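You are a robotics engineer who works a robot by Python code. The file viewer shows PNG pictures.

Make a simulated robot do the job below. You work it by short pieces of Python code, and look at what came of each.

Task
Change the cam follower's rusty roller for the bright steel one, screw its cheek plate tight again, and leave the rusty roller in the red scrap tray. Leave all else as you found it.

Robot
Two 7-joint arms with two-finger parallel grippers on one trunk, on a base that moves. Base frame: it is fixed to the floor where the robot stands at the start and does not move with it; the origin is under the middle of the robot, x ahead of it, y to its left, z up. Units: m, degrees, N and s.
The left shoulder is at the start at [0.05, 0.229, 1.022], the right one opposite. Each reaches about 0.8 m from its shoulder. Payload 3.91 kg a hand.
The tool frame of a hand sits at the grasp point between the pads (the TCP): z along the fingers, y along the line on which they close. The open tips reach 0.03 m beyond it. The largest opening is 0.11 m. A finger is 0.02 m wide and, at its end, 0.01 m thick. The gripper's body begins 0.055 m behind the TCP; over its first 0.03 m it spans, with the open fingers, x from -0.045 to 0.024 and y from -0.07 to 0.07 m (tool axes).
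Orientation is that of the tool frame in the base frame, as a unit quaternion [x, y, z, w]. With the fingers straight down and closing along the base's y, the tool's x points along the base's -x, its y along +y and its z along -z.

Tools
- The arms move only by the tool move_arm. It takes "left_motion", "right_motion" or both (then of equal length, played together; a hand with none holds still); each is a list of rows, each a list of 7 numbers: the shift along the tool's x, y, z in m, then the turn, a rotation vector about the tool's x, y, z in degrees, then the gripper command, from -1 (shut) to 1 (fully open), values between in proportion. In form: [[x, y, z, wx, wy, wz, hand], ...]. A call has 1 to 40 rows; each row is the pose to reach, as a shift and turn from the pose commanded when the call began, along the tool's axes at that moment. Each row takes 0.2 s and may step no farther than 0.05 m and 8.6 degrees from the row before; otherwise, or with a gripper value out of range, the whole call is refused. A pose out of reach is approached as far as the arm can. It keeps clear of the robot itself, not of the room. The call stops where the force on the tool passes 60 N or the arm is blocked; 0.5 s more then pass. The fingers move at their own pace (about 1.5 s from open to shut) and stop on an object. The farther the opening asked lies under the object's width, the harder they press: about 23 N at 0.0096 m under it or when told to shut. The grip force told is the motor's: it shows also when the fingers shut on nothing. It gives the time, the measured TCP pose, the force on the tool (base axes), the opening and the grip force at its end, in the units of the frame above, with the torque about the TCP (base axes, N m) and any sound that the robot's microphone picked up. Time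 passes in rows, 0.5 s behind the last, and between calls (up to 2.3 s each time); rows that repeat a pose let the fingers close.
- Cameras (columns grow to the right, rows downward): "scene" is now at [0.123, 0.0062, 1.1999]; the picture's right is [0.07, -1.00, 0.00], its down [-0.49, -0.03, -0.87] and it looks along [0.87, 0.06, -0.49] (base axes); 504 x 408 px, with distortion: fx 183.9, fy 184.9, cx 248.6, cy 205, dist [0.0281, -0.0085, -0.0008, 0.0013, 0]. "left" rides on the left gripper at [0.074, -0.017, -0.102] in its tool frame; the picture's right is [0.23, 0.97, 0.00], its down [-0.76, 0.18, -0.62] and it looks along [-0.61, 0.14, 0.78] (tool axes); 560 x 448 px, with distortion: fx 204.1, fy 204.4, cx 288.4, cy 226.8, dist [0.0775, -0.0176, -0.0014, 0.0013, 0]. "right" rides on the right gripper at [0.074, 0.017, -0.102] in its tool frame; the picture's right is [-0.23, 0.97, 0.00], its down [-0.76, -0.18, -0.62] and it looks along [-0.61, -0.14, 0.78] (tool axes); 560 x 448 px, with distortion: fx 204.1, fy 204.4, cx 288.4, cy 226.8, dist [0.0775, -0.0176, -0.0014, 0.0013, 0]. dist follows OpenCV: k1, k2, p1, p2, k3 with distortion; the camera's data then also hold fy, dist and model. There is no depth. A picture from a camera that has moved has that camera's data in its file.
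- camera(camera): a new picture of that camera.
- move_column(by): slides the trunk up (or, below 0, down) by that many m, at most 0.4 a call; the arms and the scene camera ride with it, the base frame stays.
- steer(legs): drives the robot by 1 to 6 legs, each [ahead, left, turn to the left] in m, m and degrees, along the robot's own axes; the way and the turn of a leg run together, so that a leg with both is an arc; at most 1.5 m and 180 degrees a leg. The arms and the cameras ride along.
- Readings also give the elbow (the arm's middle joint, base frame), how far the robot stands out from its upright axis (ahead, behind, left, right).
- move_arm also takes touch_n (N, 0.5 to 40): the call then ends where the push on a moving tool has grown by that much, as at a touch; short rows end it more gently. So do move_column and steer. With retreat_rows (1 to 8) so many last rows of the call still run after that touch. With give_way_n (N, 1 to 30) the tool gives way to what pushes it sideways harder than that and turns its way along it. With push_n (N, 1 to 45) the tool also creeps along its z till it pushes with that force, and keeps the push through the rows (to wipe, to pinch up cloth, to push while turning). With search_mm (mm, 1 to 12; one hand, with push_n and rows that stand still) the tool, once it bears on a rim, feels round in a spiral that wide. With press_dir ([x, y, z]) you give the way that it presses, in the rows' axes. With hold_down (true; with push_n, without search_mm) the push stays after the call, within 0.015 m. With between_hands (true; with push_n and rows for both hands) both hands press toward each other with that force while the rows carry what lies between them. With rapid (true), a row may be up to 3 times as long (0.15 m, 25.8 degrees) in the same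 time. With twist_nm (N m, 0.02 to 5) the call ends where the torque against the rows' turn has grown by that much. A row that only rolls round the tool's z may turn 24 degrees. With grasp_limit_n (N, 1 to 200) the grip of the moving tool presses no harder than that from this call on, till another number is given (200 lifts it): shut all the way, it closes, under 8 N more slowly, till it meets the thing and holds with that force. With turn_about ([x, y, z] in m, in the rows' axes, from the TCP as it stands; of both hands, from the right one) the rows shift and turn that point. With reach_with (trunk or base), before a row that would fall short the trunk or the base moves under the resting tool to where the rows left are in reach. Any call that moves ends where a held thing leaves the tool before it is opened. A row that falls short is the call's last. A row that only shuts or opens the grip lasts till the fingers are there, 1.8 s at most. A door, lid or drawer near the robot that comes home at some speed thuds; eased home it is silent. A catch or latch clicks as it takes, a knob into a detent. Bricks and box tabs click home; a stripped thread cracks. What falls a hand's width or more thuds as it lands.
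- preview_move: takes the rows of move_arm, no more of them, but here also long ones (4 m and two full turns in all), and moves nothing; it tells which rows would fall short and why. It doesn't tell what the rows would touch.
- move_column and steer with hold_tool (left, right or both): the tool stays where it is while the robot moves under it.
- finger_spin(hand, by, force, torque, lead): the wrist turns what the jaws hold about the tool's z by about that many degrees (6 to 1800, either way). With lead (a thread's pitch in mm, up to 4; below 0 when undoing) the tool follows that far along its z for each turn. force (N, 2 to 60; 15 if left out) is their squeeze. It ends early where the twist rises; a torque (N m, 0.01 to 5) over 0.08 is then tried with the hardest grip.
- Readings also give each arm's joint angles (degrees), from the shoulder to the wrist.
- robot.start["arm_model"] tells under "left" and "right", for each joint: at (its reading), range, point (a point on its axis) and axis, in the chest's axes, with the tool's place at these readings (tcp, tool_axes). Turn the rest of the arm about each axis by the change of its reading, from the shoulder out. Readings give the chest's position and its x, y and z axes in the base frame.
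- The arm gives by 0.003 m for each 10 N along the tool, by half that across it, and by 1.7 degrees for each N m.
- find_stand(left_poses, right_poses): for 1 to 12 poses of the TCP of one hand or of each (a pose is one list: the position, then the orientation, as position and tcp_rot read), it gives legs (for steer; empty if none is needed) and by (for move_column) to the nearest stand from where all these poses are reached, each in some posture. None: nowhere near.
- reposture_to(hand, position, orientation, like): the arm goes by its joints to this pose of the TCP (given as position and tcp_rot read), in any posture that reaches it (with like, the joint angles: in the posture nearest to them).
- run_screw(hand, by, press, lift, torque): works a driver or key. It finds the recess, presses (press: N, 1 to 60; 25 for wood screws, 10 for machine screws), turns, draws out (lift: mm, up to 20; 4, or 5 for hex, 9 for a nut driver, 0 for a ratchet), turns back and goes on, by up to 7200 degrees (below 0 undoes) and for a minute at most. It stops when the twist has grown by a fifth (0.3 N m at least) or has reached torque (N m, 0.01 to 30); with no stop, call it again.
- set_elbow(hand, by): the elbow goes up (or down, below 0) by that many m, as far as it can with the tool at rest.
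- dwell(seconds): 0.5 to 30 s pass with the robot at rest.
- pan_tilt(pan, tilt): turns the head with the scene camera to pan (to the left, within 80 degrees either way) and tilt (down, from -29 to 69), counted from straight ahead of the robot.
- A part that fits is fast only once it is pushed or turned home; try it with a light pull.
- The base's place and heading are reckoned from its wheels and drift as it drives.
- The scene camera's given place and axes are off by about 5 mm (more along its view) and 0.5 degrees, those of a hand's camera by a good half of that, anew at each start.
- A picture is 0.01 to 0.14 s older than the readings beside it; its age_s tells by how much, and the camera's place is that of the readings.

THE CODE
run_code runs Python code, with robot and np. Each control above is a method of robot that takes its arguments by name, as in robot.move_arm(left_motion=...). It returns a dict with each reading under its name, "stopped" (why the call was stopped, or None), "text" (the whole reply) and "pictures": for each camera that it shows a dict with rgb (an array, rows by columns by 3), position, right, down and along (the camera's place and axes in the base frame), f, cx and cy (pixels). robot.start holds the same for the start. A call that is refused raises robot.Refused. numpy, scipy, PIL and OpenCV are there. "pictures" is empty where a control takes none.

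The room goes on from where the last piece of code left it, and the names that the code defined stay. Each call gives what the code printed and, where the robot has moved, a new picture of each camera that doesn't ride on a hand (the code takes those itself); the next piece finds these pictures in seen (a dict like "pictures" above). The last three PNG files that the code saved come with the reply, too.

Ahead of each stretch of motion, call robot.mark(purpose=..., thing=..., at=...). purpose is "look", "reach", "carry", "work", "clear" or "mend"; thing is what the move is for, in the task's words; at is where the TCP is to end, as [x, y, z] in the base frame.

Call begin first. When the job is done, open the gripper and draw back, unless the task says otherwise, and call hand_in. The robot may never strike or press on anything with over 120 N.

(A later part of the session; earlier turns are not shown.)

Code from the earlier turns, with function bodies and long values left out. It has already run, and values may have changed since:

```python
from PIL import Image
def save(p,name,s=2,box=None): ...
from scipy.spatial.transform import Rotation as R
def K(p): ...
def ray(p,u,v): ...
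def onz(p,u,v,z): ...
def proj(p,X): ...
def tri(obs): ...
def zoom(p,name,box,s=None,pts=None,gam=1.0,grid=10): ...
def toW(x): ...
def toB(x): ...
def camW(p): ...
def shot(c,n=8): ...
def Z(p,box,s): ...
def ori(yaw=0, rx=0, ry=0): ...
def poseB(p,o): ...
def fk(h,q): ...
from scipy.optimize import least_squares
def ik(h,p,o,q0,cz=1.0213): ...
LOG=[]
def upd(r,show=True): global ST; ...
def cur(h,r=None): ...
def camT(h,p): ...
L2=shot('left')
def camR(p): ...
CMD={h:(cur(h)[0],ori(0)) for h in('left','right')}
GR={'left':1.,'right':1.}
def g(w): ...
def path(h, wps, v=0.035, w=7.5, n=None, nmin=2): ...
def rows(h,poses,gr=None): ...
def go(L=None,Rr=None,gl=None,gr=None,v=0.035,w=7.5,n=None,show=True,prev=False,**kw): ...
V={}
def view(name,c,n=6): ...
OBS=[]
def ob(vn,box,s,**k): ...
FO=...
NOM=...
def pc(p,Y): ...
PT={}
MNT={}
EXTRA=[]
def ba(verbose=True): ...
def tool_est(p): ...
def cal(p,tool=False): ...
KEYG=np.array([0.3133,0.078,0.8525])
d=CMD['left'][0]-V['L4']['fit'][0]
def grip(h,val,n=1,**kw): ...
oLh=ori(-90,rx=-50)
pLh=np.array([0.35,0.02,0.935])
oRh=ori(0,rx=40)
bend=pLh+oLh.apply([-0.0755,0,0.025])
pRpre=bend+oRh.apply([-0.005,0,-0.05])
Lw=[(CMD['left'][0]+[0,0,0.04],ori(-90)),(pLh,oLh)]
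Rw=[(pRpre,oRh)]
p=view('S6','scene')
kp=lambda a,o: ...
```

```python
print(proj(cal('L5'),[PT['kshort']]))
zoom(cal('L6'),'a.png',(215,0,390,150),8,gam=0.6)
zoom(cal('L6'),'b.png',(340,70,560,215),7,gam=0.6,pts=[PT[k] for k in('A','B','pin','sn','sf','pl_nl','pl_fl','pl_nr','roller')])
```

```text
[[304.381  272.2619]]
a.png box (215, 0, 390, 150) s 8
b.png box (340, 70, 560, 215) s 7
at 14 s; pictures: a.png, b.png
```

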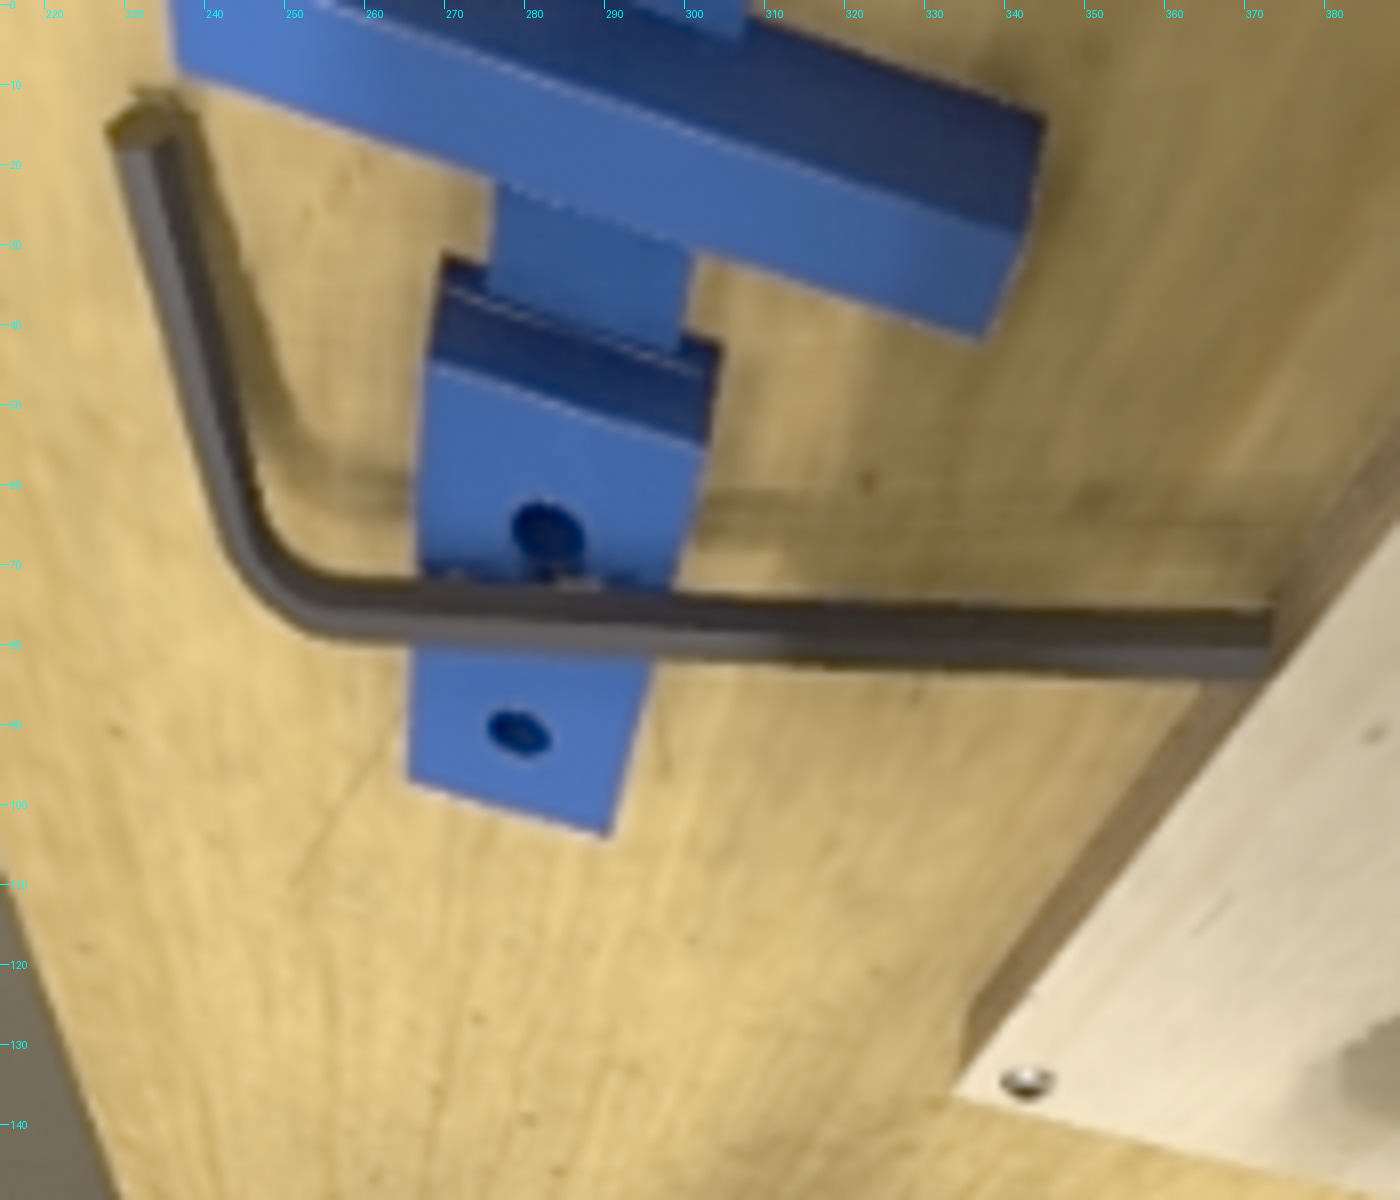

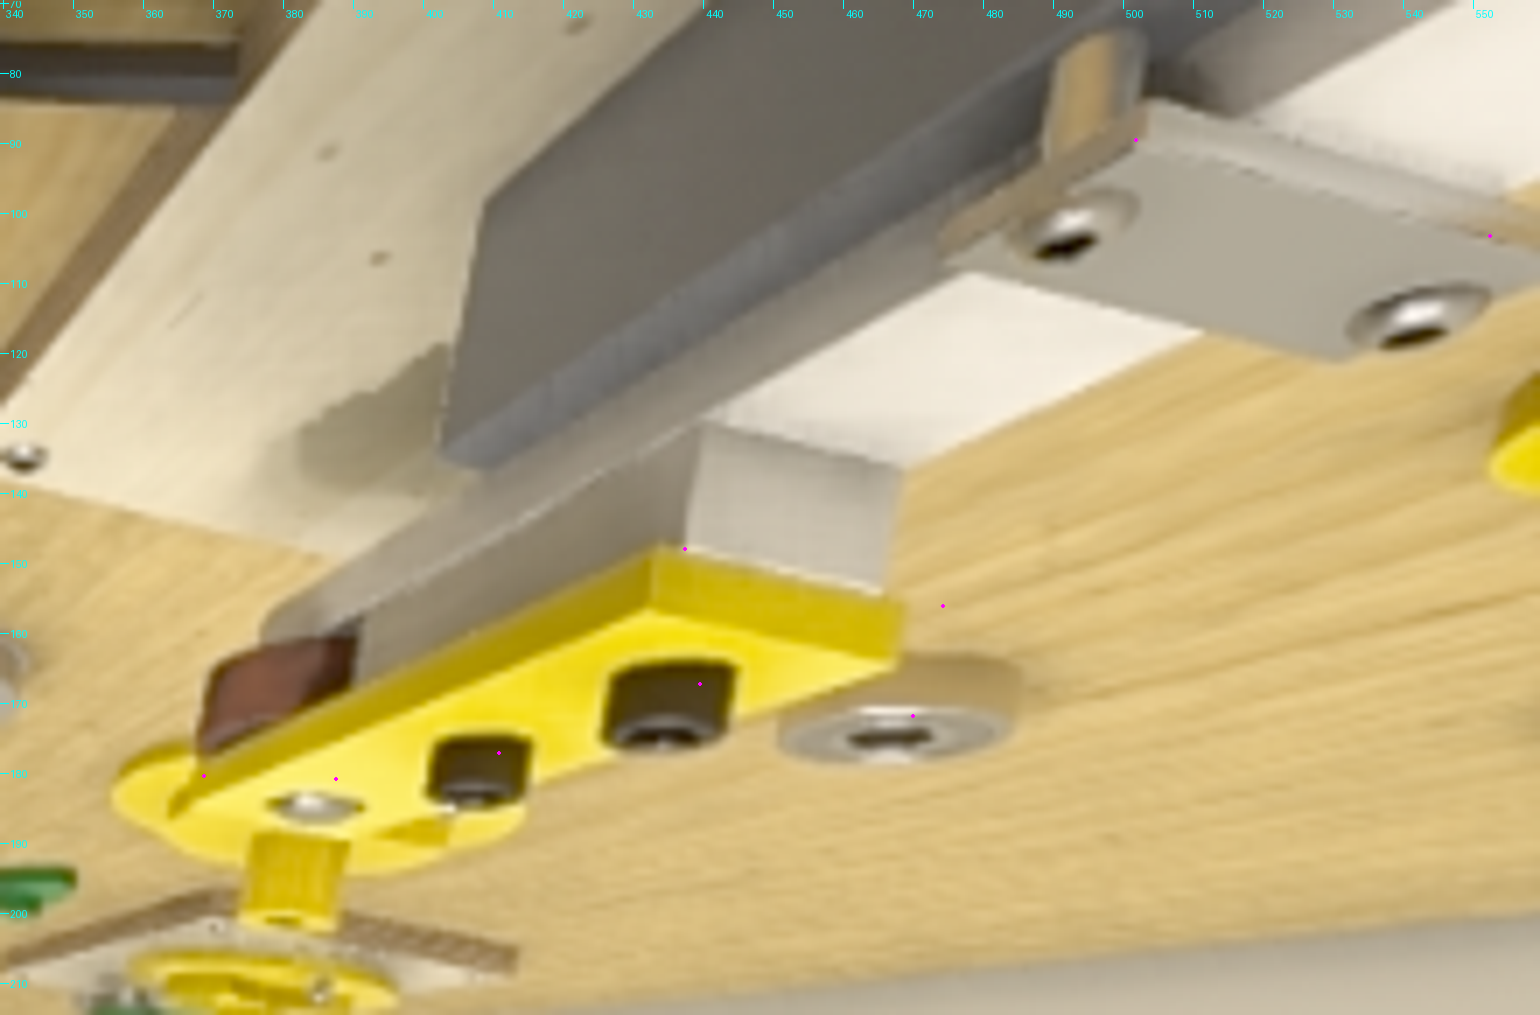

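```python
ob('L6',(215,0),8,nr=(1028,1082),cnr=(950,1093),h2b=(519,733),h1b=(547,535),bnrb=(407,777),bfrb=(610,838),bnlb=(428,363),bflb=(707,448),r2frb=(983,344),r2nrb=(177,72),klongb=(1272,641),kshortb=(143,128))
ob('L6',(340,70),7,sn=(1072,226),sf=(1420,317),pl_nl=(650,612),pl_fl=(896,662),pl_nr=(168,818),A=(664,735),B=(475,798),pin=(314,807),roller=(890,736))
ob('R6',(195,70),10,h2b=(274,617),h1b=(446,547),bnrb=(133,549),bfrb=(228,753),bnlb=(495,410),bflb=(560,610),r2frb=(686,702),r2nrb=(540,203),klongb=(676,975),kshortb=(439,181))
ob('R6',(220,130),8,nr=(41,522),knob=(889,247),pl_nl=(657,472),pin=(411,703),A=(645,559),B=(550,624),ycam=(560,946))
ob('S6',(170,280),12,nr=(973,119),nl=(181,77),h2b=(741,520),h1b=(586,513),klongb=(593,152),kshortb=(425,763))
ob('S6',(190,215),12,roller=(887,304),ycam=(490,313),pin=(588,545),fr=(751,600))
ba()
print(V['L6']['tcp'][0],tool_est(V['L6'])[0],V['L6']['fit'][0]);print(GIV,MNT)
```

```text
L2 rms 0.21 d [-0.45 -0.91  0.45 -0.06  0.08 -0.03] []
L3 rms 0.24 d [ 0.1  -0.3   0.3  -0.01 -0.03 -0.02] [('pl_fl', array([0.1, 0.9]))]
L4 rms 0.25 d [ 0.76  0.06  0.21 -0.04  0.01  0.03] [('pl_nl', array([ 1.1, -0.1]))]
L6 rms 0.42 d [ 0.19  0.63 -1.87  0.02  0.01  0.06] [('pl_nr', array([ 2.4, -0.8]))]
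R2 rms 0.16 d [-0.11  0.23  0.18  0.01  0.01  0.02] []
R6 rms 0.25 d [-0.29  0.13 -0.37  0.   -0.   -0.  ] []
S2 rms 0.1 d [-7.13 -1.17  6.76  0.15 -0.03  0.07] []
S6 rms 0.12 d [-6.67  0.7   4.06 -0.07 -0.21  0.01] []
finger left 1 -1 0.1099 [0.7 0.1]
finger left -1 -1 0.1099 [ 0.8 -0.3]
finger left 1 1 0.1099 [-0.8 -0.3]
finger left 1 -1 0.03 [1.4 0.8]
finger left 1 1 0.03 [-1.   0.2]
finger left -1 1 0.03 [-1.1 -0.4]
finger right -1 -1 0.1102 [0.5 0.8]
mount [-0.21  0.15 -1.08  0.13  0.21 -0.1  -0.08 -0.58  0.38 -0.27  0.03 -0.32
 -0.56 -1.08] [0.39 0.37 0.58 0.09 0.12 0.1  0.41 0.48 0.68 0.15 0.12 0.11 0.14 0.59]
A [0.4399 0.0238 0.8899] [0.4 0.4 0.7]
B [ 0.4401 -0.0004  0.89  ] [0.4 0.5 0.7]
bflb [0.3426 0.0113 0.8283] [0.4 0.6 0.8]
bfr [ 0.3423 -0.0402  0.8286] [0.5 0.6 1. ]
bfrb [ 0.3427 -0.0399  0.8282] [0.4 0.6 0.8]
blk [ 0.5274 -0.0912  0.8356] [0.8 0.8 1.1]
bnlb [0.3194 0.011  0.8285] [0.4 0.6 0.8]
bnr [ 0.3193 -0.0405  0.8278] [0.5 0.6 0.9]
bnrb [ 0.3193 -0.0403  0.8276] [0.4 0.6 0.8]
cfl [0.4839 0.1005 0.8318] [0.8 0.5 1. ]
cnl [0.3951 0.1003 0.831 ] [0.4 0.4 0.9]
cnr [ 0.3957 -0.0692  0.8308] [0.5 0.6 0.8]
dot [0.3135 0.0475 0.834 ] [0.4 0.5 0.8]
fl [0.4762 0.0928 0.8321] [0.7 0.5 1. ]
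fr [ 0.4772 -0.0609  0.8323] [0.7 0.8 1.1]
h1b [ 0.3308 -0.0018  0.8283] [0.4 0.6 0.7]
h2 [ 0.3306 -0.0274  0.8279] [0.4 0.5 0.8]
h2b [ 0.3309 -0.0273  0.8283] [0.4 0.6 0.8]
klong [0.313  0.0953 0.8327] [0.4 0.4 0.9]
klongb [0.3938 0.0104 0.8293] [0.4 0.6 0.8]
knob [0.4453 0.155  0.8343] [0.6 0.5 0.9]
kshort [0.3463 0.003  0.8309] [0.4 0.5 0.8]
kshortb [0.2966 0.016  0.8231] [0.4 0.5 0.8]
nl [0.4029 0.0923 0.8321] [0.4 0.4 0.9]
nr [ 0.4034 -0.061   0.8316] [0.5 0.6 0.8]
org [0.3799 0.1553 0.8342] [0.5 0.4 1. ]
pin [ 0.4402 -0.0301  0.8848] [0.5 0.5 0.7]
pivot [0.4398 0.0866 0.8679] [0.5 0.4 0.8]
pl_fl [0.4521 0.033  0.8837] [0.6 0.6 0.7]
pl_nl [0.4283 0.0334 0.8842] [0.4 0.4 0.7]
pl_nr [ 0.4284 -0.0414  0.885 ] [0.5 0.5 0.8]
r1fr [0.3604 0.0568 0.8278] [0.5 0.5 1. ]
r1nr [0.3007 0.0564 0.8275] [0.4 0.5 0.9]
r2fr [0.3602 0.027  0.828 ] [0.5 0.5 0.9]
r2frb [0.3603 0.0263 0.8282] [0.4 0.6 0.8]
r2nr [0.3008 0.0265 0.8276] [0.4 0.5 0.8]
r2nrb [0.3012 0.0261 0.8282] [0.4 0.5 0.8]
roller [ 0.5839 -0.0923  0.8288] [0.9 0.8 1. ]
sf [0.4525 0.0638 0.871 ] [0.5 0.4 0.7]
sn [0.4268 0.0636 0.8709] [0.4 0.4 0.7]
ycam [0.5683 0.0113 0.8333] [0.9 0.7 1. ]
[0.3507 0.0183 0.9369] [0.3506 0.0183 0.9374] [0.3508 0.0189 0.9355]
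{'left': (array([ 0.0742, -0.0172, -0.1034]), Rotation.from_matrix(array([[ 0.227 , -0.7617, -0.6069],
                            [ 0.9739,  0.1772,  0.1418],
                            [-0.0005, -0.6232,  0.782 ]]))), 'right': (array([ 0.0737,  0.0167, -0.1016]), Rotation.from_matrix(array([[-0.2287, -0.7615, -0.6065],
                            [ 0.9735, -0.1801, -0.1409],
                            [-0.0019, -0.6226,  0.7825]])))} {'left': (array([ 0.074 , -0.0171, -0.1045]), Rotation.from_matrix(array([[ 0.2287, -0.7637, -0.6037],
                            [ 0.9735,  0.1799,  0.1412],
                            [ 0.0008, -0.62  ,  0.7846]]))), 'right': (array([ 0.0737,  0.0161, -0.1012]), Rotation.from_matrix(array([[-0.2233, -0.7628, -0.6068],
                            [ 0.9747, -0.1789, -0.1339],
                            [-0.0064, -0.6214,  0.7835]])))}
at 14 s; pictures: none, as the robot has not moved
```

```python
print(V['S2']['position'],V['S6']['position'],V['S2']['fit'][0],V['S6']['fit'][0])
for r in LOG: print(r['clock'],toW(r['chest position']),r['trunk travel left (down, up)'],r['robot x, y, heading'],r['chest axes'][2])
import inspect
OBS[:]=[o for o in OBS if o[:2]!=('L6','pl_nr')]
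SIG=[.7,.7,.7,.12,.12,.12]
def ba(verbose=True):
    vs=sorted({o[0] for o in OBS});ns=sorted({n for n in {o[1] for o in OBS} if sum(o[1]==n for o in OBS)>1})
    X0=np.array([PT[n] if n in PT else tri([(cal(o[0]),o[2],o[3]) for o in OBS if o[1]==n])[0] for n in ns])
    byv={v:([ns.index(o[1]) for o in OBS if o[0]==v and o[1] in ns],np.array([o[2:] for o in OBS if o[0]==v and o[1] in ns])) for v in vs}
    giv={}
    for h in NOM:
        pp=[p for p in V.values() if p['cam']==h]
        giv[h]=(np.mean([p['tcp'][1].inv().apply(p['position']-p['tcp'][0]) for p in pp]+[NOM[h][0]]*2,0),R.concatenate([p['tcp'][1].inv()*camR(p) for p in pp]+[NOM[h][1]]*2).mean())
    globals()['GIV']=giv
    base={v:(tool_est(V[v]) if V[v]['cam']!='scene' else (V[v]['position'],camR(V[v]))) for v in vs}
    N=21
    def un(x):
        m={h:(giv[h][0]+x[6*i:6*i+3]*1e-3,R.from_rotvec(x[6*i+3:6*i+6],degrees=True)*giv[h][1]) for i,h in enumerate(NOM)}
        T={}
        for i,v in enumerate(vs):
            d=x[N+6*i:N+6+6*i]+(x[15:21] if V[v]['cam']=='scene' else 0)
            T[v]=(base[v][0]+d[:3]*1e-3,R.from_rotvec(d[3:],degrees=True)*base[v][1])
        return m,T,X0+x[N+6*len(vs):].reshape(-1,3)*1e-3
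    def f(x,rep=False):
        m,T,X=un(x);res=[x[:12]/np.tile([3,3,3,.3,.3,.3],2),x[12:15]/[.7,1.5,.7],x[15:21]/[6,6,6,.5,.5,.5]]
        for i,v in enumerate(vs):
            c=V[v]['cam'];res.append(x[N+6*i:N+6+6*i]/SIG)
            Y=T[v][1].inv().apply(X[byv[v][0]]-T[v][0])
            if c!='scene': Y=m[c][1].inv().apply(Y-m[c][0])
            e=pc(V[v],Y)-byv[v][1];res.append(e.ravel()/.3)
            if rep: print(v,'rms',np.sqrt((e**2).mean()).round(2),'d',x[N+6*i:N+6+6*i].round(2),[(ns[j],ee.round(1)) for j,ee in zip(byv[v][0],e) if np.abs(ee).max()>.8])
        for h,sx,sy,w,u,vv in FO:
            e=pc(L2,m[h][1].inv().apply(np.array([sx*(.01+x[12]*1e-3),sy*(w/2+x[14]*1e-3),.03+x[13]*1e-3])-m[h][0]))[0]-[u,vv];res.append(e/.5)
            if rep and np.abs(e).max()>.8: print('finger',h,sx,sy,w,e.round(1))
        for fn in EXTRA: res.append(np.atleast_1d(fn(dict(zip(ns,X)))))
        return np.concatenate(res)
    s=least_squares(f,np.zeros(N+6*len(vs)+3*len(ns)),loss='soft_l1',f_scale=2.,ftol=1e-5)
    m,T,X=un(s.x);MNT.update(m);PT.update(dict(zip(ns,X)))
    for v in vs: V[v]['fit']=T[v]
    sd=np.sqrt(np.diag(np.linalg.inv(s.jac.T@s.jac)))
    if verbose:
        f(s.x,True);print('mount',s.x[:N].round(2),sd[:N].round(2))
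        for n,x_,d in zip(ns,X,sd[N+6*len(vs):].reshape(-1,3)):
            if verbose is True or n in verbose: print(n,x_,d.round(1))
ba(['A','B','pin','h1b','h2b','h2','klongb','kshortb','cnl','roller','pl_nl','dot','klong','kshort'])
c=cal('L6');zl=Z(c,(215,0),8);zr=Z(cal('R6'),(195,70),10);zs=Z(cal('S6'),(170,280),12)
def vert(obs,xy):
    o,d=ray(*obs);t=np.dot(np.array(xy[:2])-o[:2],d[:2])/np.dot(d[:2],d[:2]);return o+t*d
print('bench',vert(zl(723,346),PT['bflb']),vert(zl(441,252),PT['bnlb']),vert(zl(968,1010),PT['cnr']))
def line3(*ls):
    Ns=[];cs=[]
    for a,b in ls:
        o,d1=ray(*a);_,d2=ray(*b);n=np.cross(d1,d2);n/=np.linalg.norm(n);Ns.append(n);cs.append(n@o)
    Ns=np.array(Ns);d=np.linalg.svd(Ns)[2][-1]
    p=np.linalg.lstsq(np.r_[Ns,[d]],np.r_[cs,d@[.35,0,.85]],rcond=None)[0];return p,d
kl=line3((zl(380,608),zl(1250,641)),(zr(345,435),zr(665,955)));print(kl)
ks=line3((zl(150,160),zl(235,500)),(zr(425,200),zr(335,295)));print(ks)
```

```text
[ 0.134  -0.0742  1.1998] [ 0.134  -0.0747  1.1997] [ 0.1268 -0.0753  1.2066] [ 0.1273 -0.074   1.2038]
2.9 [0.     0.     1.0213] [-0.242, 0.261] [0.3728, 0.1772, -17.3] [0.0001, 0.0001, 1.0]
4.4 [ 0.0106 -0.0812  1.0214] [-0.242, 0.261] [0.3572, 0.1022, -16.9] [0.0, 0.0002, 1.0]
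6.7 [ 0.011  -0.0806  1.0224] [-0.242, 0.261] [0.3571, 0.1019, -16.9] [0.0, 0.0, 1.0]
8.4 [ 0.0102 -0.081   1.0227] [-0.242, 0.261] [0.3571, 0.1019, -16.9] [0.0, 0.0, 1.0]
9.8 [ 0.0102 -0.081   1.023 ] [-0.242, 0.261] [0.3571, 0.1019, -16.9] [0.0, 0.0, 1.0]
10.5 [ 0.0102 -0.081   1.023 ] [-0.242, 0.261] [0.3571, 0.1019, -16.9] [0.0, 0.0, 1.0]
13.4 [ 0.0103 -0.081   1.0225] [-0.242, 0.261] [0.3571, 0.1019, -16.9] [0.0, 0.0, 1.0]
L2 rms 0.18 d [-0.04 -0.59  0.77 -0.03  0.08 -0.02] []
L3 rms 0.24 d [ 0.12 -0.23  0.26 -0.01 -0.04 -0.02] [('pl_fl', array([0.2, 0.8]))]
L4 rms 0.23 d [ 0.6  -0.21 -0.15 -0.08  0.06  0.02] [('pl_nl', array([ 1. , -0.1]))]
L6 rms 0.14 d [-0.33  0.32 -0.92  0.04  0.03  0.07] []
R2 rms 0.14 d [ 0.04  0.06  0.34 -0.01  0.02  0.  ] []
R6 rms 0.23 d [-0.26  0.66 -0.46  0.03 -0.06  0.01] []
S2 rms 0.1 d [-0.17 -0.04  0.21  0.02  0.    0.  ] []
S6 rms 0.14 d [ 0.08  0.04 -0.13 -0.02 -0.01  0.  ] []
mount [ 1.2  -0.18 -1.62  0.05  0.02 -0.08  1.52  0.24 -0.83 -0.11 -0.11 -0.26
 -0.43 -0.09  1.12 -8.67 -0.16  6.84 -0.01 -0.19  0.04] [0.49 0.38 0.76 0.11 0.13 0.11 0.54 0.53 0.87 0.16 0.14 0.12 0.14 0.91
 0.23 1.47 1.92 2.02 0.24 0.24 0.17]
A [0.4398 0.024  0.8903] [0.5 0.5 0.8]
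B [ 0.44   -0.0003  0.8904] [0.5 0.5 0.8]
cnl [0.3951 0.1006 0.8308] [0.5 0.5 1. ]
dot [0.3131 0.0477 0.834 ] [0.5 0.5 0.9]
h1b [ 0.3301 -0.0018  0.8285] [0.5 0.6 0.9]
h2 [ 0.3302 -0.0275  0.8281] [0.5 0.6 0.9]
h2b [ 0.3303 -0.0274  0.8286] [0.5 0.6 0.9]
klong [0.3127 0.0956 0.8324] [0.5 0.5 1. ]
klongb [0.3935 0.0104 0.8295] [0.5 0.6 0.9]
kshort [0.3461 0.003  0.831 ] [0.5 0.6 0.9]
kshortb [0.2959 0.016  0.8232] [0.5 0.6 0.9]
pin [ 0.4402 -0.03    0.8852] [0.5 0.5 0.8]
pl_nl [0.4282 0.0336 0.8845] [0.5 0.5 0.8]
roller [ 0.5844 -0.0925  0.8294] [1.  0.9 1.1]
bench [0.3418 0.0113 0.8203] [0.3183 0.0111 0.8201] [ 0.3956 -0.0694  0.8199]
(array([ 0.3498, -0.0016,  0.831 ]), array([-0.9627, -0.2687,  0.0312]))
(array([ 0.3057, -0.018 ,  0.8339]), array([ 0.2662, -0.9172,  0.2964]))
at 14 s; pictures: none, as the robot has not moved
```

```python
def frame(x=None,y=None,z=None):
    n=lambda a:np.array(a,float)/np.linalg.norm(a)
    if z is None: x=n(x);y=n(y-np.dot(y,x)*x);z=np.cross(x,y)
    else: z=n(z);x=n(x-np.dot(x,z)*z);y=np.cross(z,x)
    return R.from_matrix(np.array([x,y,z]).T)
kd=kl[1];kg=kl[0]+kd*(0.3585-kl[0][0])/kd[0]
oK=frame(x=kd,y=np.array([-0.269,0.963,np.tan(np.radians(11))]))
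pK=kg-oK.apply([0,0,0.0225]);print(kg,pK)
robot.mark(purpose="mend",thing="hex key",at=list(toB(pK)))
hov=pK-oK.apply([0,0,0.03])
Lw=[([0.355,0.025,0.92],ori(-37,rx=-22)),(hov,oK)];Rw=[([0.355,-0.165,1.02],oRh),([0.35,-0.18,1.0],oRh)]
go(L=Lw,Rr=Rw,gl=g(0.015),prev=True)
go(L=Lw,Rr=Rw,gl=g(0.015))
view('L7','left');view('R7','right')
zoom(cal('L7'),'a.png',(200,70,400,250),6,gam=0.6,pts=[kg,kl[0]+0.03*kd]+[PT[k] for k in('h1b','h2b','bnrb','bfrb','kshortb','r2nrb','r2frb')])
```

```text
[0.3585 0.0008 0.8307] [ 0.3603 -0.0032  0.8528]
every row is in reach
stopped: None clock 17.7
left [ 0.3606 -0.008   0.8821] ypr [16.1 10.   4.6] F [-0.7 -0.4  0.7] M [-0.019 -0.006  0.   ] w 0.0149 0.0 q [112.7, 22.7, -105.0, 112.9, 111.0, -87.3, 100.7]
right [ 0.3491 -0.1798  1.0001] ypr [-0.  39.8 -0. ] F [-0.3  0.5 -0.2] M [-0.044  0.007  0.   ] w 0.035 0.0 q [85.6, 55.5, -58.0, 125.8, -63.4, 75.8, -105.9]
>> left joints allow a turn about the tool's z of: [270.0, -100.0]
>> right joints allow a turn about the tool's z of: [290.0, -70.0]
a.png box (200, 70, 400, 250) s 6
at 18 s; pictures: scene, a.png
```

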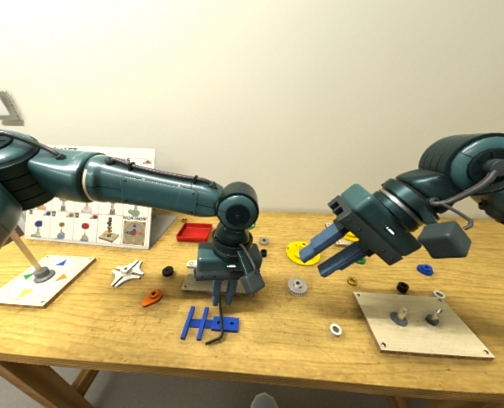

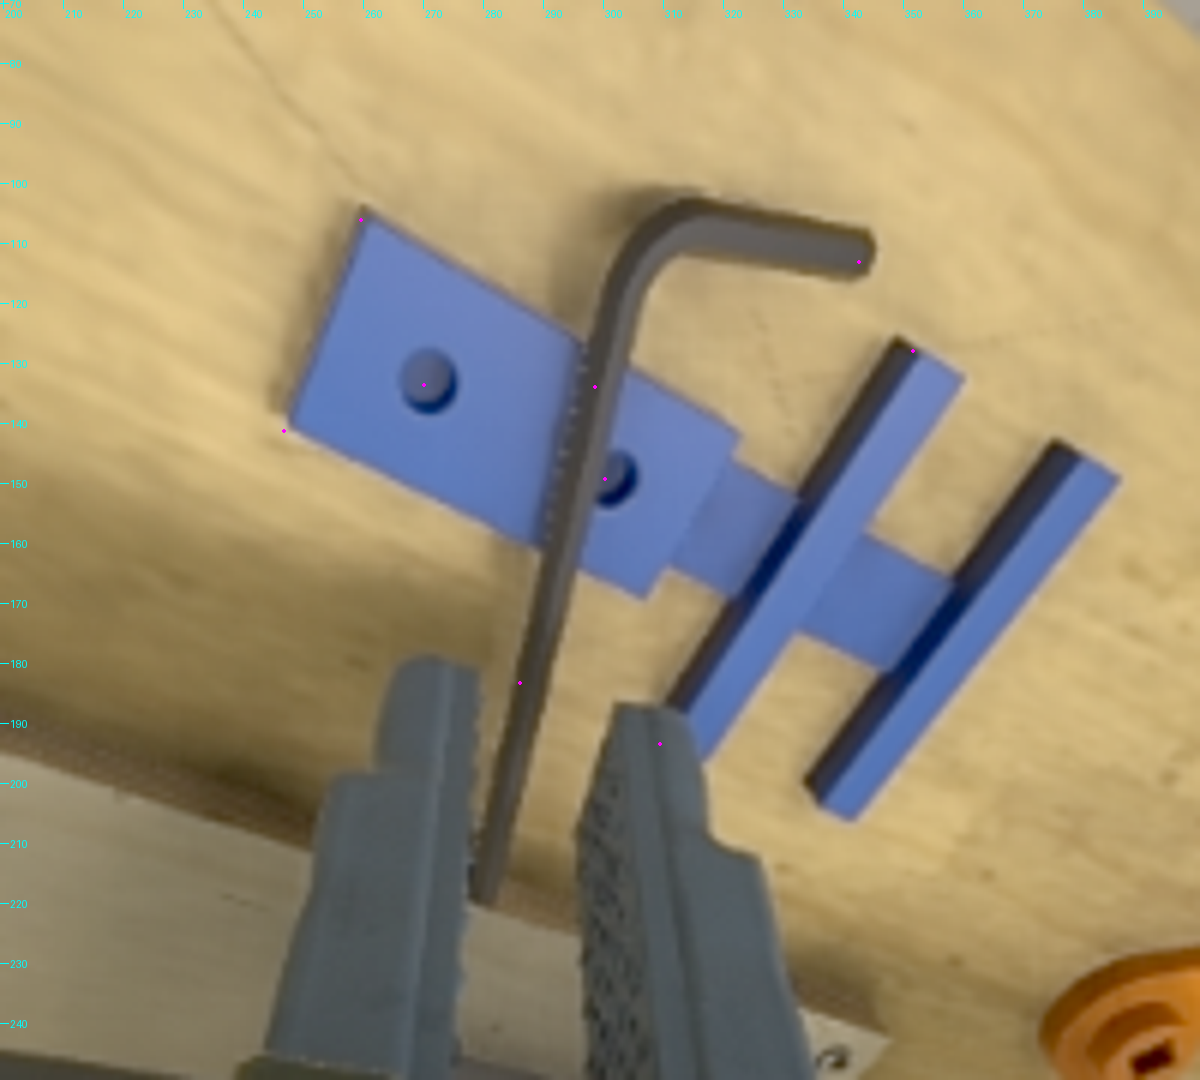

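```python
ob('L7',(200,70),6,h2b=(429,381),bnrb=(367,213),bfrb=(290,426),bnlb=(742,431),bflb=(641,600),r2nrb=(919,346),nl=(833,1060),cnl=(890,1040))
pK=pK+[0,0.0007,0]
go(L=[(pK,oK)],v=0.01)
grip('left',-1)
view('L8','left')
go(L=[(pK+[-0.002,0,0.025],oK)],v=0.012)
view('L9','left');view('R9','right')
zoom(cal('L8'),'a.png',(240,80,400,230),6,gam=0.6)
zoom(cal('L9'),'b.png',(240,80,400,230),6,gam=0.6)
zoom(cal('R9'),'c.png',(260,70,420,220),6,gam=0.6)
```

```text
stopped: None clock 19.1
left [ 0.3598 -0.0015  0.8542] ypr [15.9 10.   4.4] F [-0.1 -0.   1.7] M [-0.001 -0.032 -0.03 ] w 0.0148 0.0 q [109.9, 23.5, -107.3, 114.7, 107.0, -84.7, 101.6]
right [ 0.3491 -0.1796  1.0001] ypr [-0.  39.8 -0. ] F [-0.3 -0.5  0.5] M [ 0.003 -0.01  -0.03 ] w 0.035 0.1 q [85.7, 55.4, -58.0, 125.8, -63.4, 75.9, -105.9]
>> left joints allow a turn about the tool's z of: [270.0, -100.0]
stopped: None clock 19.9
left [ 0.36   -0.0014  0.8541] ypr [15.9 10.   4.8] F [1.5 0.2 0.4] M [-0.025  0.013  0.02 ] w 0.0044 23.0 q [109.7, 23.5, -107.3, 114.4, 107.4, -84.9, 101.2]
right [ 0.3492 -0.1796  1.    ] ypr [-0.  39.8 -0. ] F [0.  0.  0.5] M [0.026 0.018 0.   ] w 0.035 0.1 q [85.7, 55.4, -58.0, 125.8, -63.4, 75.9, -105.9]
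>> left joints allow a turn about the tool's z of: [270.0, -100.0]
stopped: None clock 21.1
left [ 0.3583 -0.0011  0.8793] ypr [15.8  9.9  4.9] F [0.9 0.7 0.6] M [ 0.012 -0.038 -0.02 ] w 0.0044 23.0 q [112.0, 24.2, -104.8, 114.2, 110.5, -87.5, 100.6]
right [ 0.3491 -0.1796  1.0001] ypr [-0.  39.8 -0. ] F [-0.6  0.1  0.4] M [0.01  0.003 0.   ] w 0.035 0.2 q [85.7, 55.4, -58.0, 125.8, -63.4, 75.9, -105.9]
>> left joints allow a turn about the tool's z of: [270.0, -100.0]
a.png box (240, 80, 400, 230) s 6
b.png box (240, 80, 400, 230) s 6
c.png box (260, 70, 420, 220) s 6
at 21 s; pictures: scene, a.png, b.png, c.png
```

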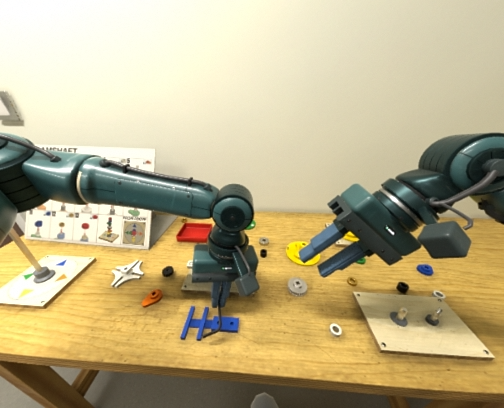

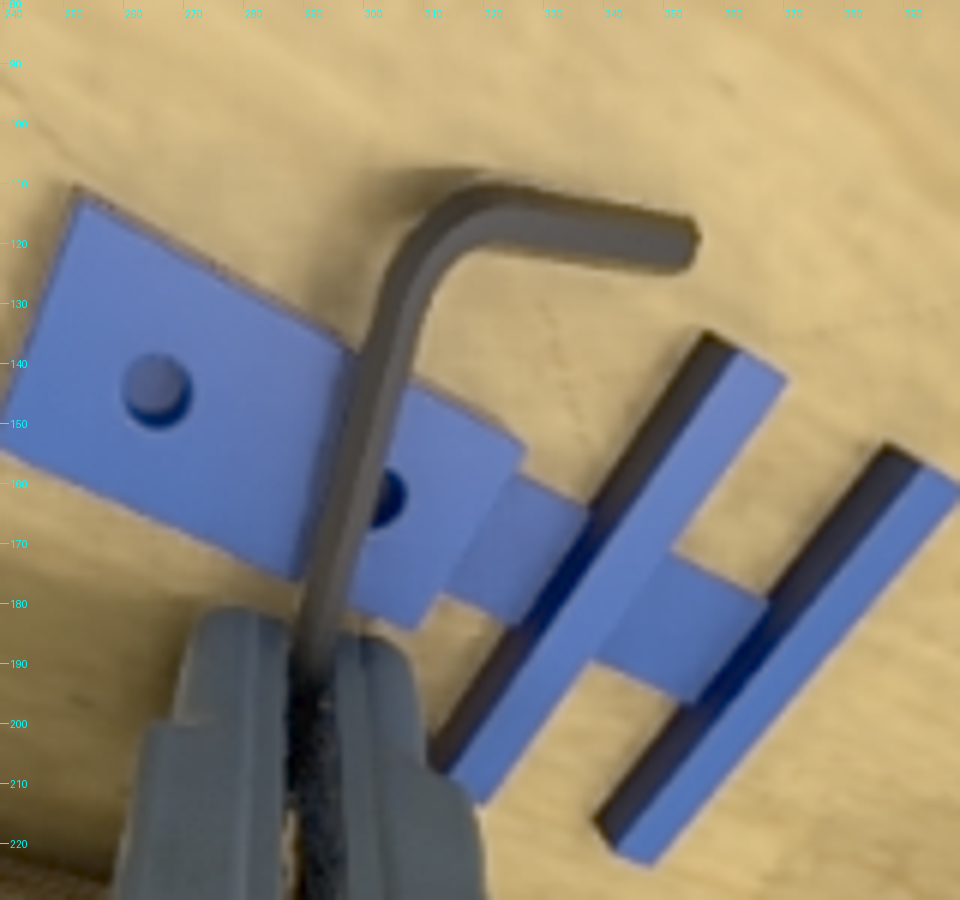

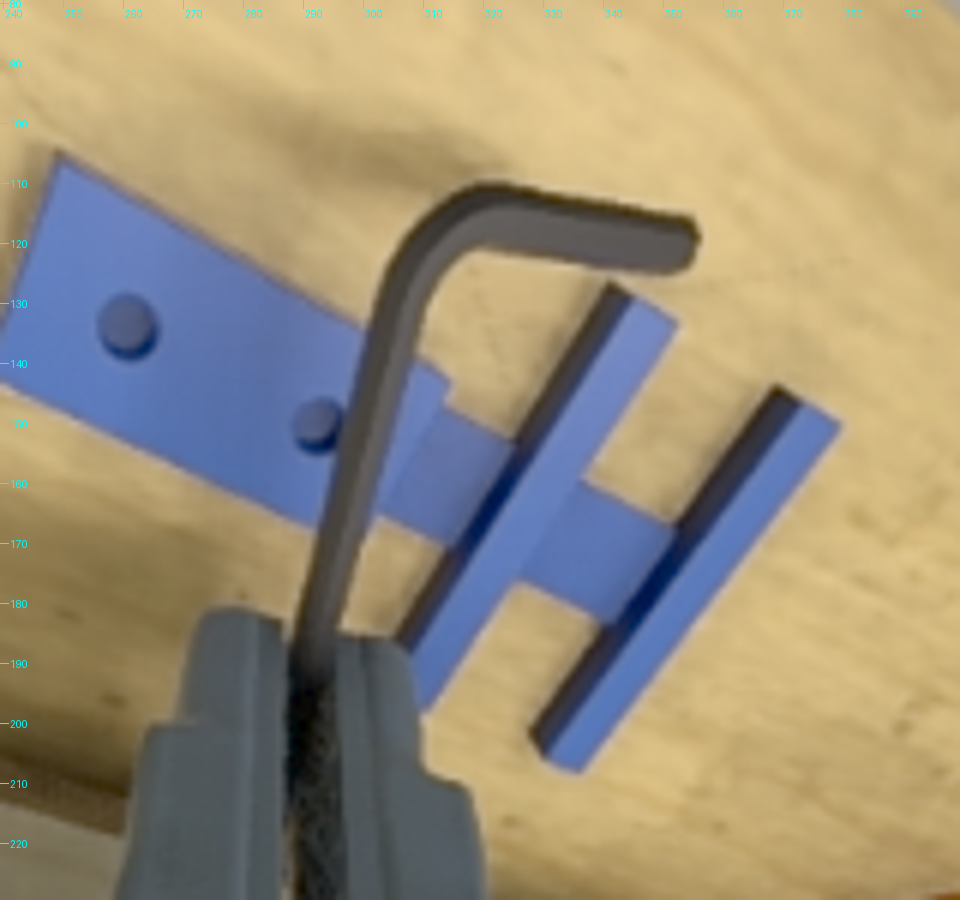

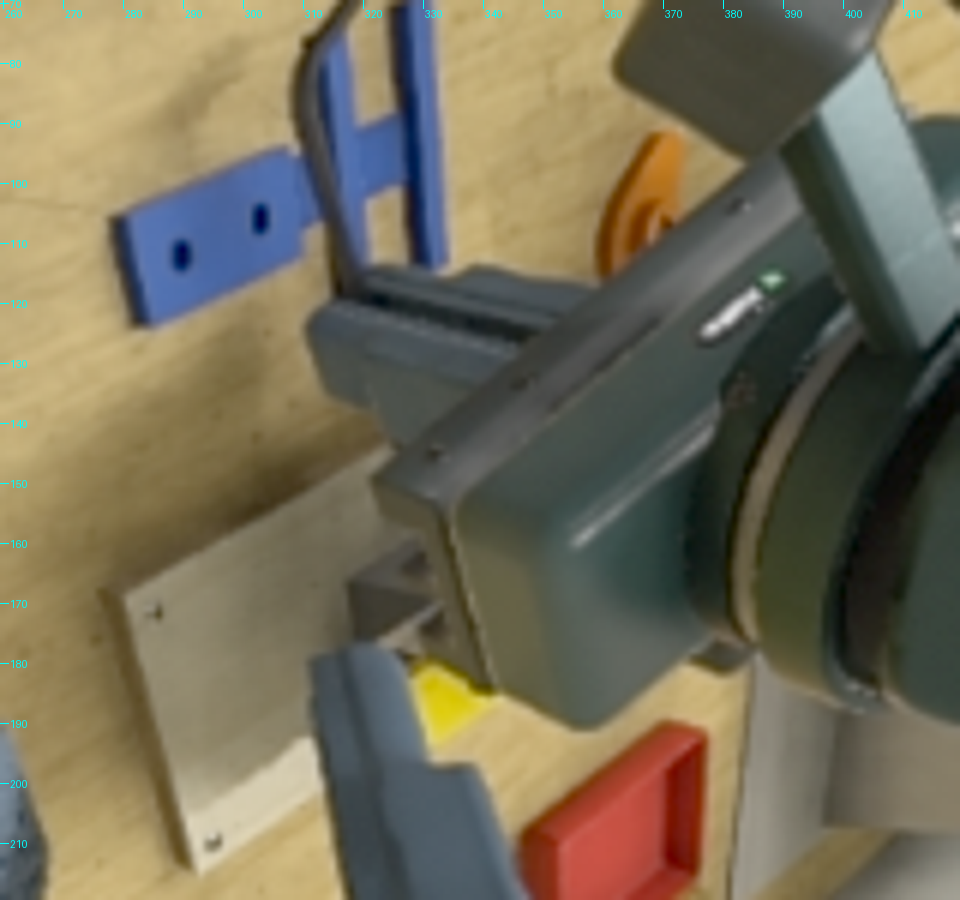

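```python
oLh=ori(85,rx=-45);pLh=np.array([0.35,0.015,0.925])
KL_b=np.array([0.056,0,0.0235]);KL_s=np.array([0,.866,.5])
oRh=frame(x=oLh.apply(KL_s),z=oLh.apply([-1,0,0]))
pRpre=pLh+oLh.apply(KL_b)+oRh.apply([0.004,0,-0.045])
robot.mark(purpose="carry",thing="hex key",at=list(toB(pLh)))
Lw=[(pLh,oLh)];Rw=[(pRpre,oRh)]
go(L=Lw,Rr=Rw,gr=g(0.025),prev=True)
go(L=Lw,Rr=Rw,gr=g(0.025),v=0.025,w=7)
view('R10','right');view('L10','left');view('S10','scene')
a,o=tool_est(V['L10']);kp=[a+o.apply(x) for x in(KL_b-[0.093,0,0],KL_b-[0.03,0,0],KL_b,KL_b+0.033*KL_s)]
zoom(cal('R10'),'a.png',(220,100,360,240),8,pts=kp,gam=0.6)
zoom(cal('L10'),'b.png',(200,40,420,230),5,pts=kp,gam=0.6)
```

```text
every row is in reach
stopped: None clock 24.3
left [0.3498 0.015  0.9249] ypr [ 85.2 -45.1  -0.3] F [0.5 0.6 0.5] M [ 0.038 -0.02   0.   ] w 0.0044 23.2 q [107.8, 63.6, -101.8, 130.9, 121.0, -47.6, 142.4]
right [ 0.3363 -0.0735  0.9768] ypr [25.  45.  -7.2] F [-0.1 -0.   1.4] M [ 0.032 -0.001 -0.03 ] w 0.0251 0.1 q [84.4, 38.8, -64.5, 130.5, -86.2, 64.7, -114.9]
>> left joints allow a turn about the tool's z of: [320.0, -30.0]
>> right joints allow a turn about the tool's z of: [290.0, -50.0]
a.png box (220, 100, 360, 240) s 8
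b.png box (200, 40, 420, 230) s 5
at 24 s; pictures: scene, a.png, b.png
```

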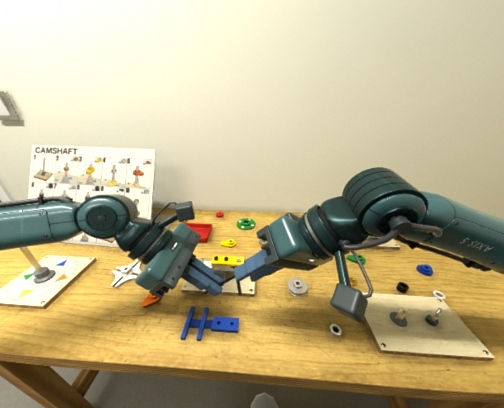

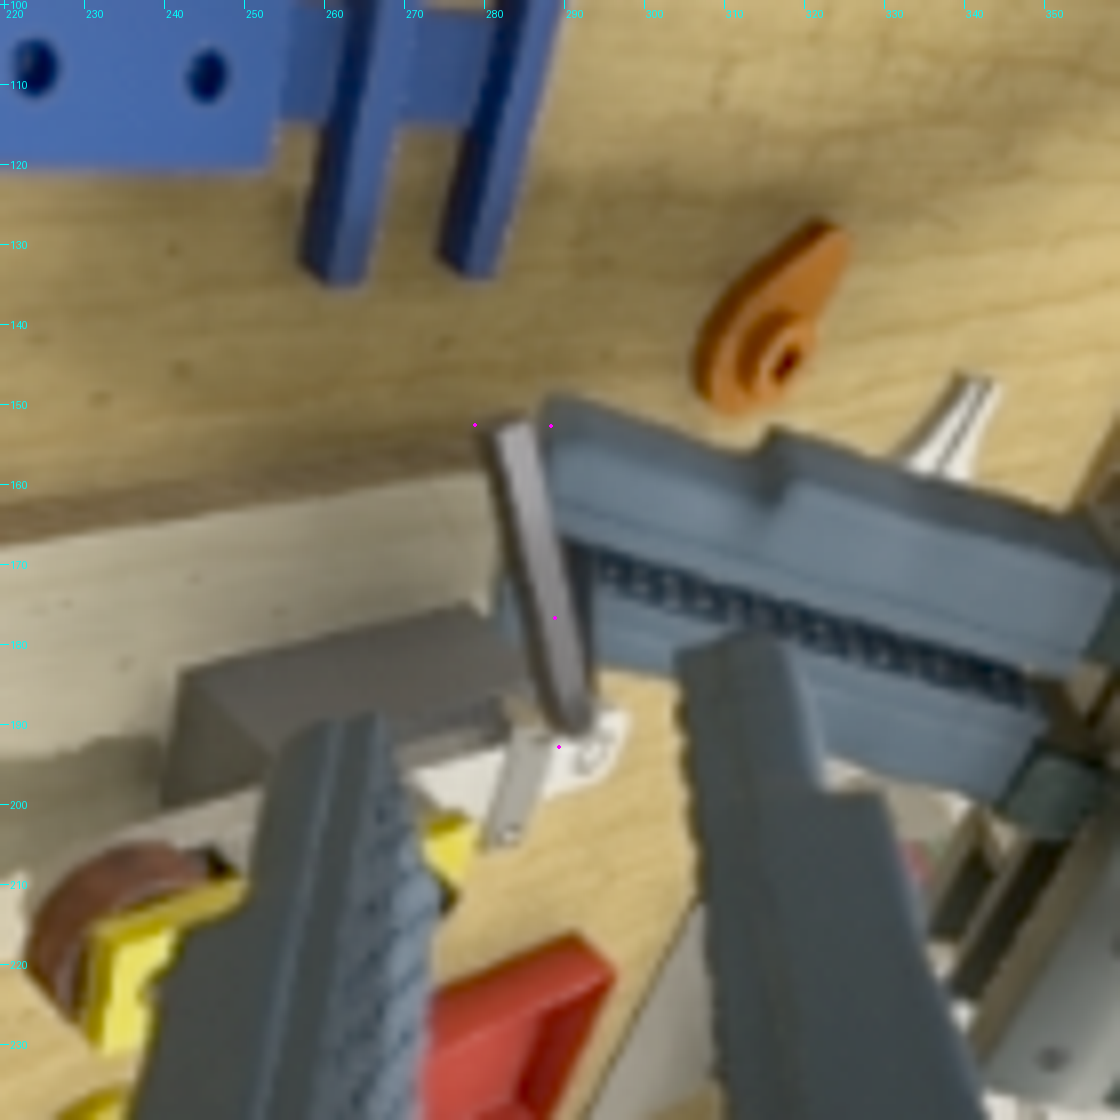

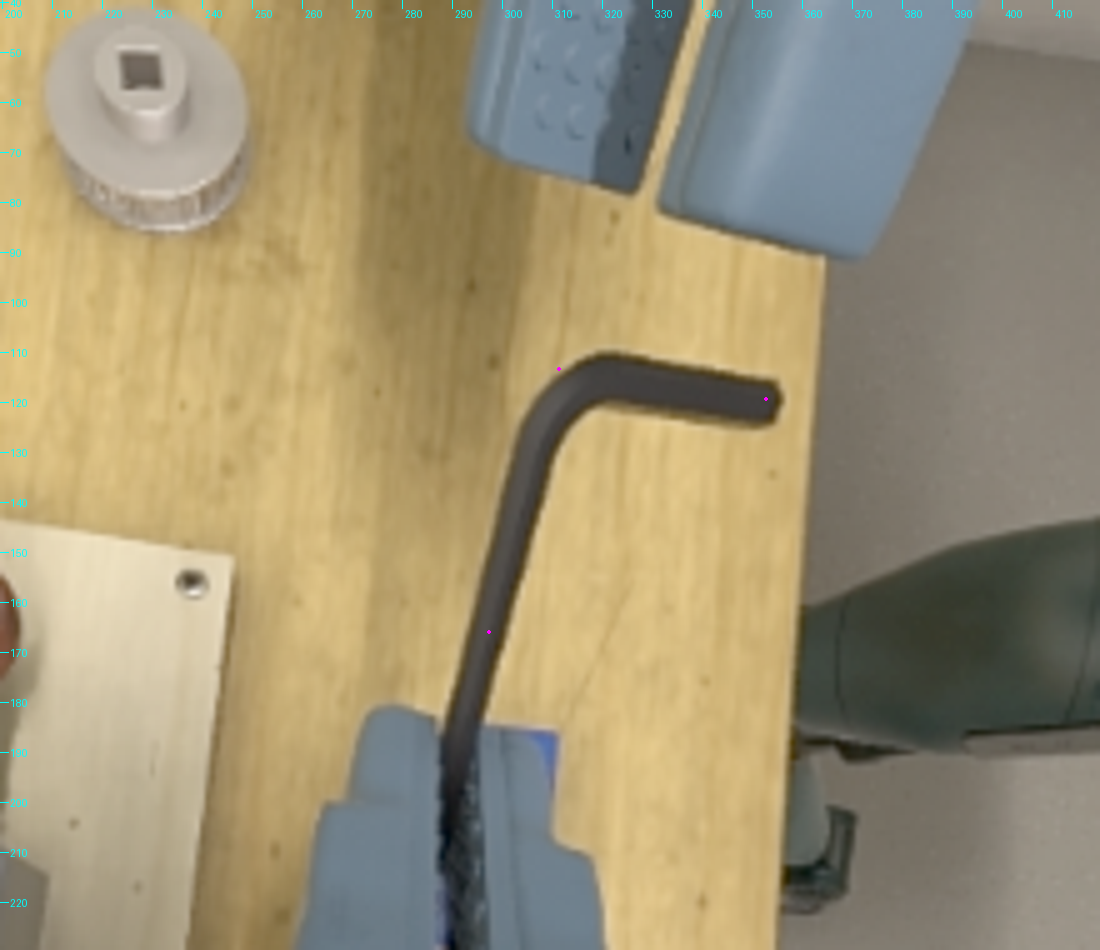

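```python
ob('L10',(200,40),5,nr=(191,584),cnr=(234,556))
ob('R10',(220,100),8,h2b=(35,67),h1b=(208,75),org=(786,362),r2frb=(333,286),sf=(509,833))
ob('L9',(240,80),6,h2b=(128,328),h1b=(318,426),bnrb=(61,161),bnlb=(453,381),r2nrb=(632,295))
ob('L8',(240,80),6,h2b=(157,392),bnrb=(82,198),bnlb=(529,446),bflb=(416,632),r2nrb=(737,349))
ob('R9',(260,70),6,h2b=(182,255),h1b=(260,218),nr=(154,610),fr=(212,843),cnr=(123,596),bnrb=(127,215),bfrb=(149,327))
ba(['A','B','pin','h1b','h2b'])
def dist_line(obs,p,d):
    o,r=ray(*obs);n=np.cross(r,d);return n@(p-o)/np.linalg.norm(n)*1000
def dist_pt(obs,p): return proj(obs[0],p)[0]-obs[1:]
zl=Z(cal('L10'),(200,40),5);zr=Z(cal('R10'),(220,100),8);z9=Z(cal('R9'),(260,70),6)
def keyL(x):
    Q=R.from_rotvec(x[3:6],degrees=True);return KL_b+x[:3]*1e-3,Q.apply([-1,0,0]),Q.apply(KL_s),0.033+x[6]*1e-3
def f(x):
    b,dl,ds,ln=keyL(x);out=[x[1]/.5,x[5]/.5,x[6]/2]
    a,o=V['L10']['fit'];B,DL,DS=a+o.apply(b),o.apply(dl),o.apply(ds)
    out+=[dist_line(q,B,DL)/.3 for q in(zl(461,730),zl(531,455))]+[dist_line(q,B,DS)/.3 for q in(zl(620,379),zr(556,650))]
    out+=list(dist_pt(zl(772,403),B+ln*DS)/.6)+list(dist_pt(zr(508,430),B+ln*DS)/.6)
    a,o=V['L9']['fit'];B,DL,DS=a+o.apply(b),o.apply(dl),o.apply(ds)
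    out+=[dist_line(q,B,DL)/.7 for q in(z9(345,285),z9(311,120))]
    a,o=V['L8']['fit'];out.append(((a+o.apply(b+ln*ds))[2]-0.8228)*1000/.7)
    return np.array(out)
s=least_squares(f,np.zeros(7));print(s.x,s.fun.round(1));print(keyL(s.x))
b,dl,ds,ln=keyL(s.x);a,o=V['L10']['fit'];B,DL,DS=a+o.apply(b),o.apply(dl),o.apply(ds)
ar,orr=V['R10']['fit'];print('in right',orr.inv().apply(B-ar),orr.inv().apply(DL),orr.inv().apply(DS))
fc=[ar+orr.apply([sx*.0096,sy*.0136,.03]) for sx in(1,-1) for sy in(1,-1)]
zoom(cal('L10'),'b.png',(270,40,400,140),8,pts=fc+[B,B+ln*DS],gam=0.6)
V['S10']['fit']=V['S6']['fit']
zoom(cal('S10'),'c.png',(190,255,270,315),14,pts=[B,B+ln*DS,B+0.093*DL,B+0.03*DL],gam=0.7)
```

```text
L10 rms 0.14 d [-0.72 -0.03 -0.14  0.    0.03 -0.02] []
L2 rms 0.18 d [-0.2  -0.53  0.79 -0.02  0.05 -0.04] []
L3 rms 0.24 d [ 0.12 -0.19  0.36 -0.   -0.04 -0.05] [('pl_fl', array([0.2, 0.8]))]
L4 rms 0.24 d [ 0.69 -0.12 -0.04 -0.09  0.07  0.  ] [('pl_nl', array([ 1. , -0.1]))]
L6 rms 0.18 d [-0.29  0.29 -0.81  0.03  0.02  0.07] []
L7 rms 0.22 d [ 0.52 -0.01 -0.36 -0.03  0.03  0.05] []
L8 rms 0.17 d [ 0.13  0.15 -0.18 -0.01 -0.    0.05] []
L9 rms 0.11 d [ 0.26 -0.12  0.22 -0.01 -0.01  0.01] []
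R10 rms 0.18 d [ 0.13 -0.54 -0.13 -0.02 -0.02 -0.12] []
R2 rms 0.14 d [-0.01  0.08  0.3   0.02  0.05  0.03] []
R6 rms 0.24 d [-0.49  0.76 -0.21  0.05 -0.04  0.04] []
R9 rms 0.21 d [-0.04  0.29  0.11  0.03 -0.    0.03] []
S2 rms 0.1 d [-0.14 -0.04  0.19  0.02  0.    0.  ] []
S6 rms 0.14 d [ 0.04  0.03 -0.11 -0.02 -0.01  0.  ] []
mount [ 0.81 -0.36 -2.12  0.04  0.09 -0.15  1.18  0.26 -0.74 -0.14 -0.13 -0.26
 -0.46 -0.58  1.05 -8.42 -0.25  7.36  0.   -0.16  0.05] [0.43 0.35 0.64 0.1  0.11 0.1  0.5  0.47 0.71 0.13 0.12 0.11 0.14 0.71
 0.21 1.43 1.86 1.94 0.23 0.23 0.16]
A [0.4399 0.0241 0.8907] [0.4 0.4 0.6]
B [ 0.4401 -0.0002  0.8908] [0.4 0.4 0.6]
h1b [ 0.3301 -0.0017  0.8289] [0.3 0.3 0.6]
h2b [ 0.3303 -0.0274  0.8289] [0.3 0.3 0.6]
pin [ 0.4402 -0.0299  0.8855] [0.4 0.4 0.6]
[-0.5097 -0.2893 -0.9833 -2.3062  2.6601  0.0174 -0.7318] [-0.6  0.  -0.4  0.9 -1.2  0.7 -0.2 -0.6 -1.2  0.2 -0.9 -1.4  1.3  1. ]
(array([ 0.0555, -0.0003,  0.0225]), array([-0.9989,  0.0006,  0.0464]), array([0.0221, 0.8854, 0.4642]), np.float64(0.03226820361109488))
in right [-0.0054  0.0014  0.0455] [ 0.0289 -0.0434  0.9986] [ 0.9989  0.0363 -0.0273]
b.png box (270, 40, 400, 140) s 8
c.png box (190, 255, 270, 315) s 14
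at 24 s; pictures: b.png, c.png
```

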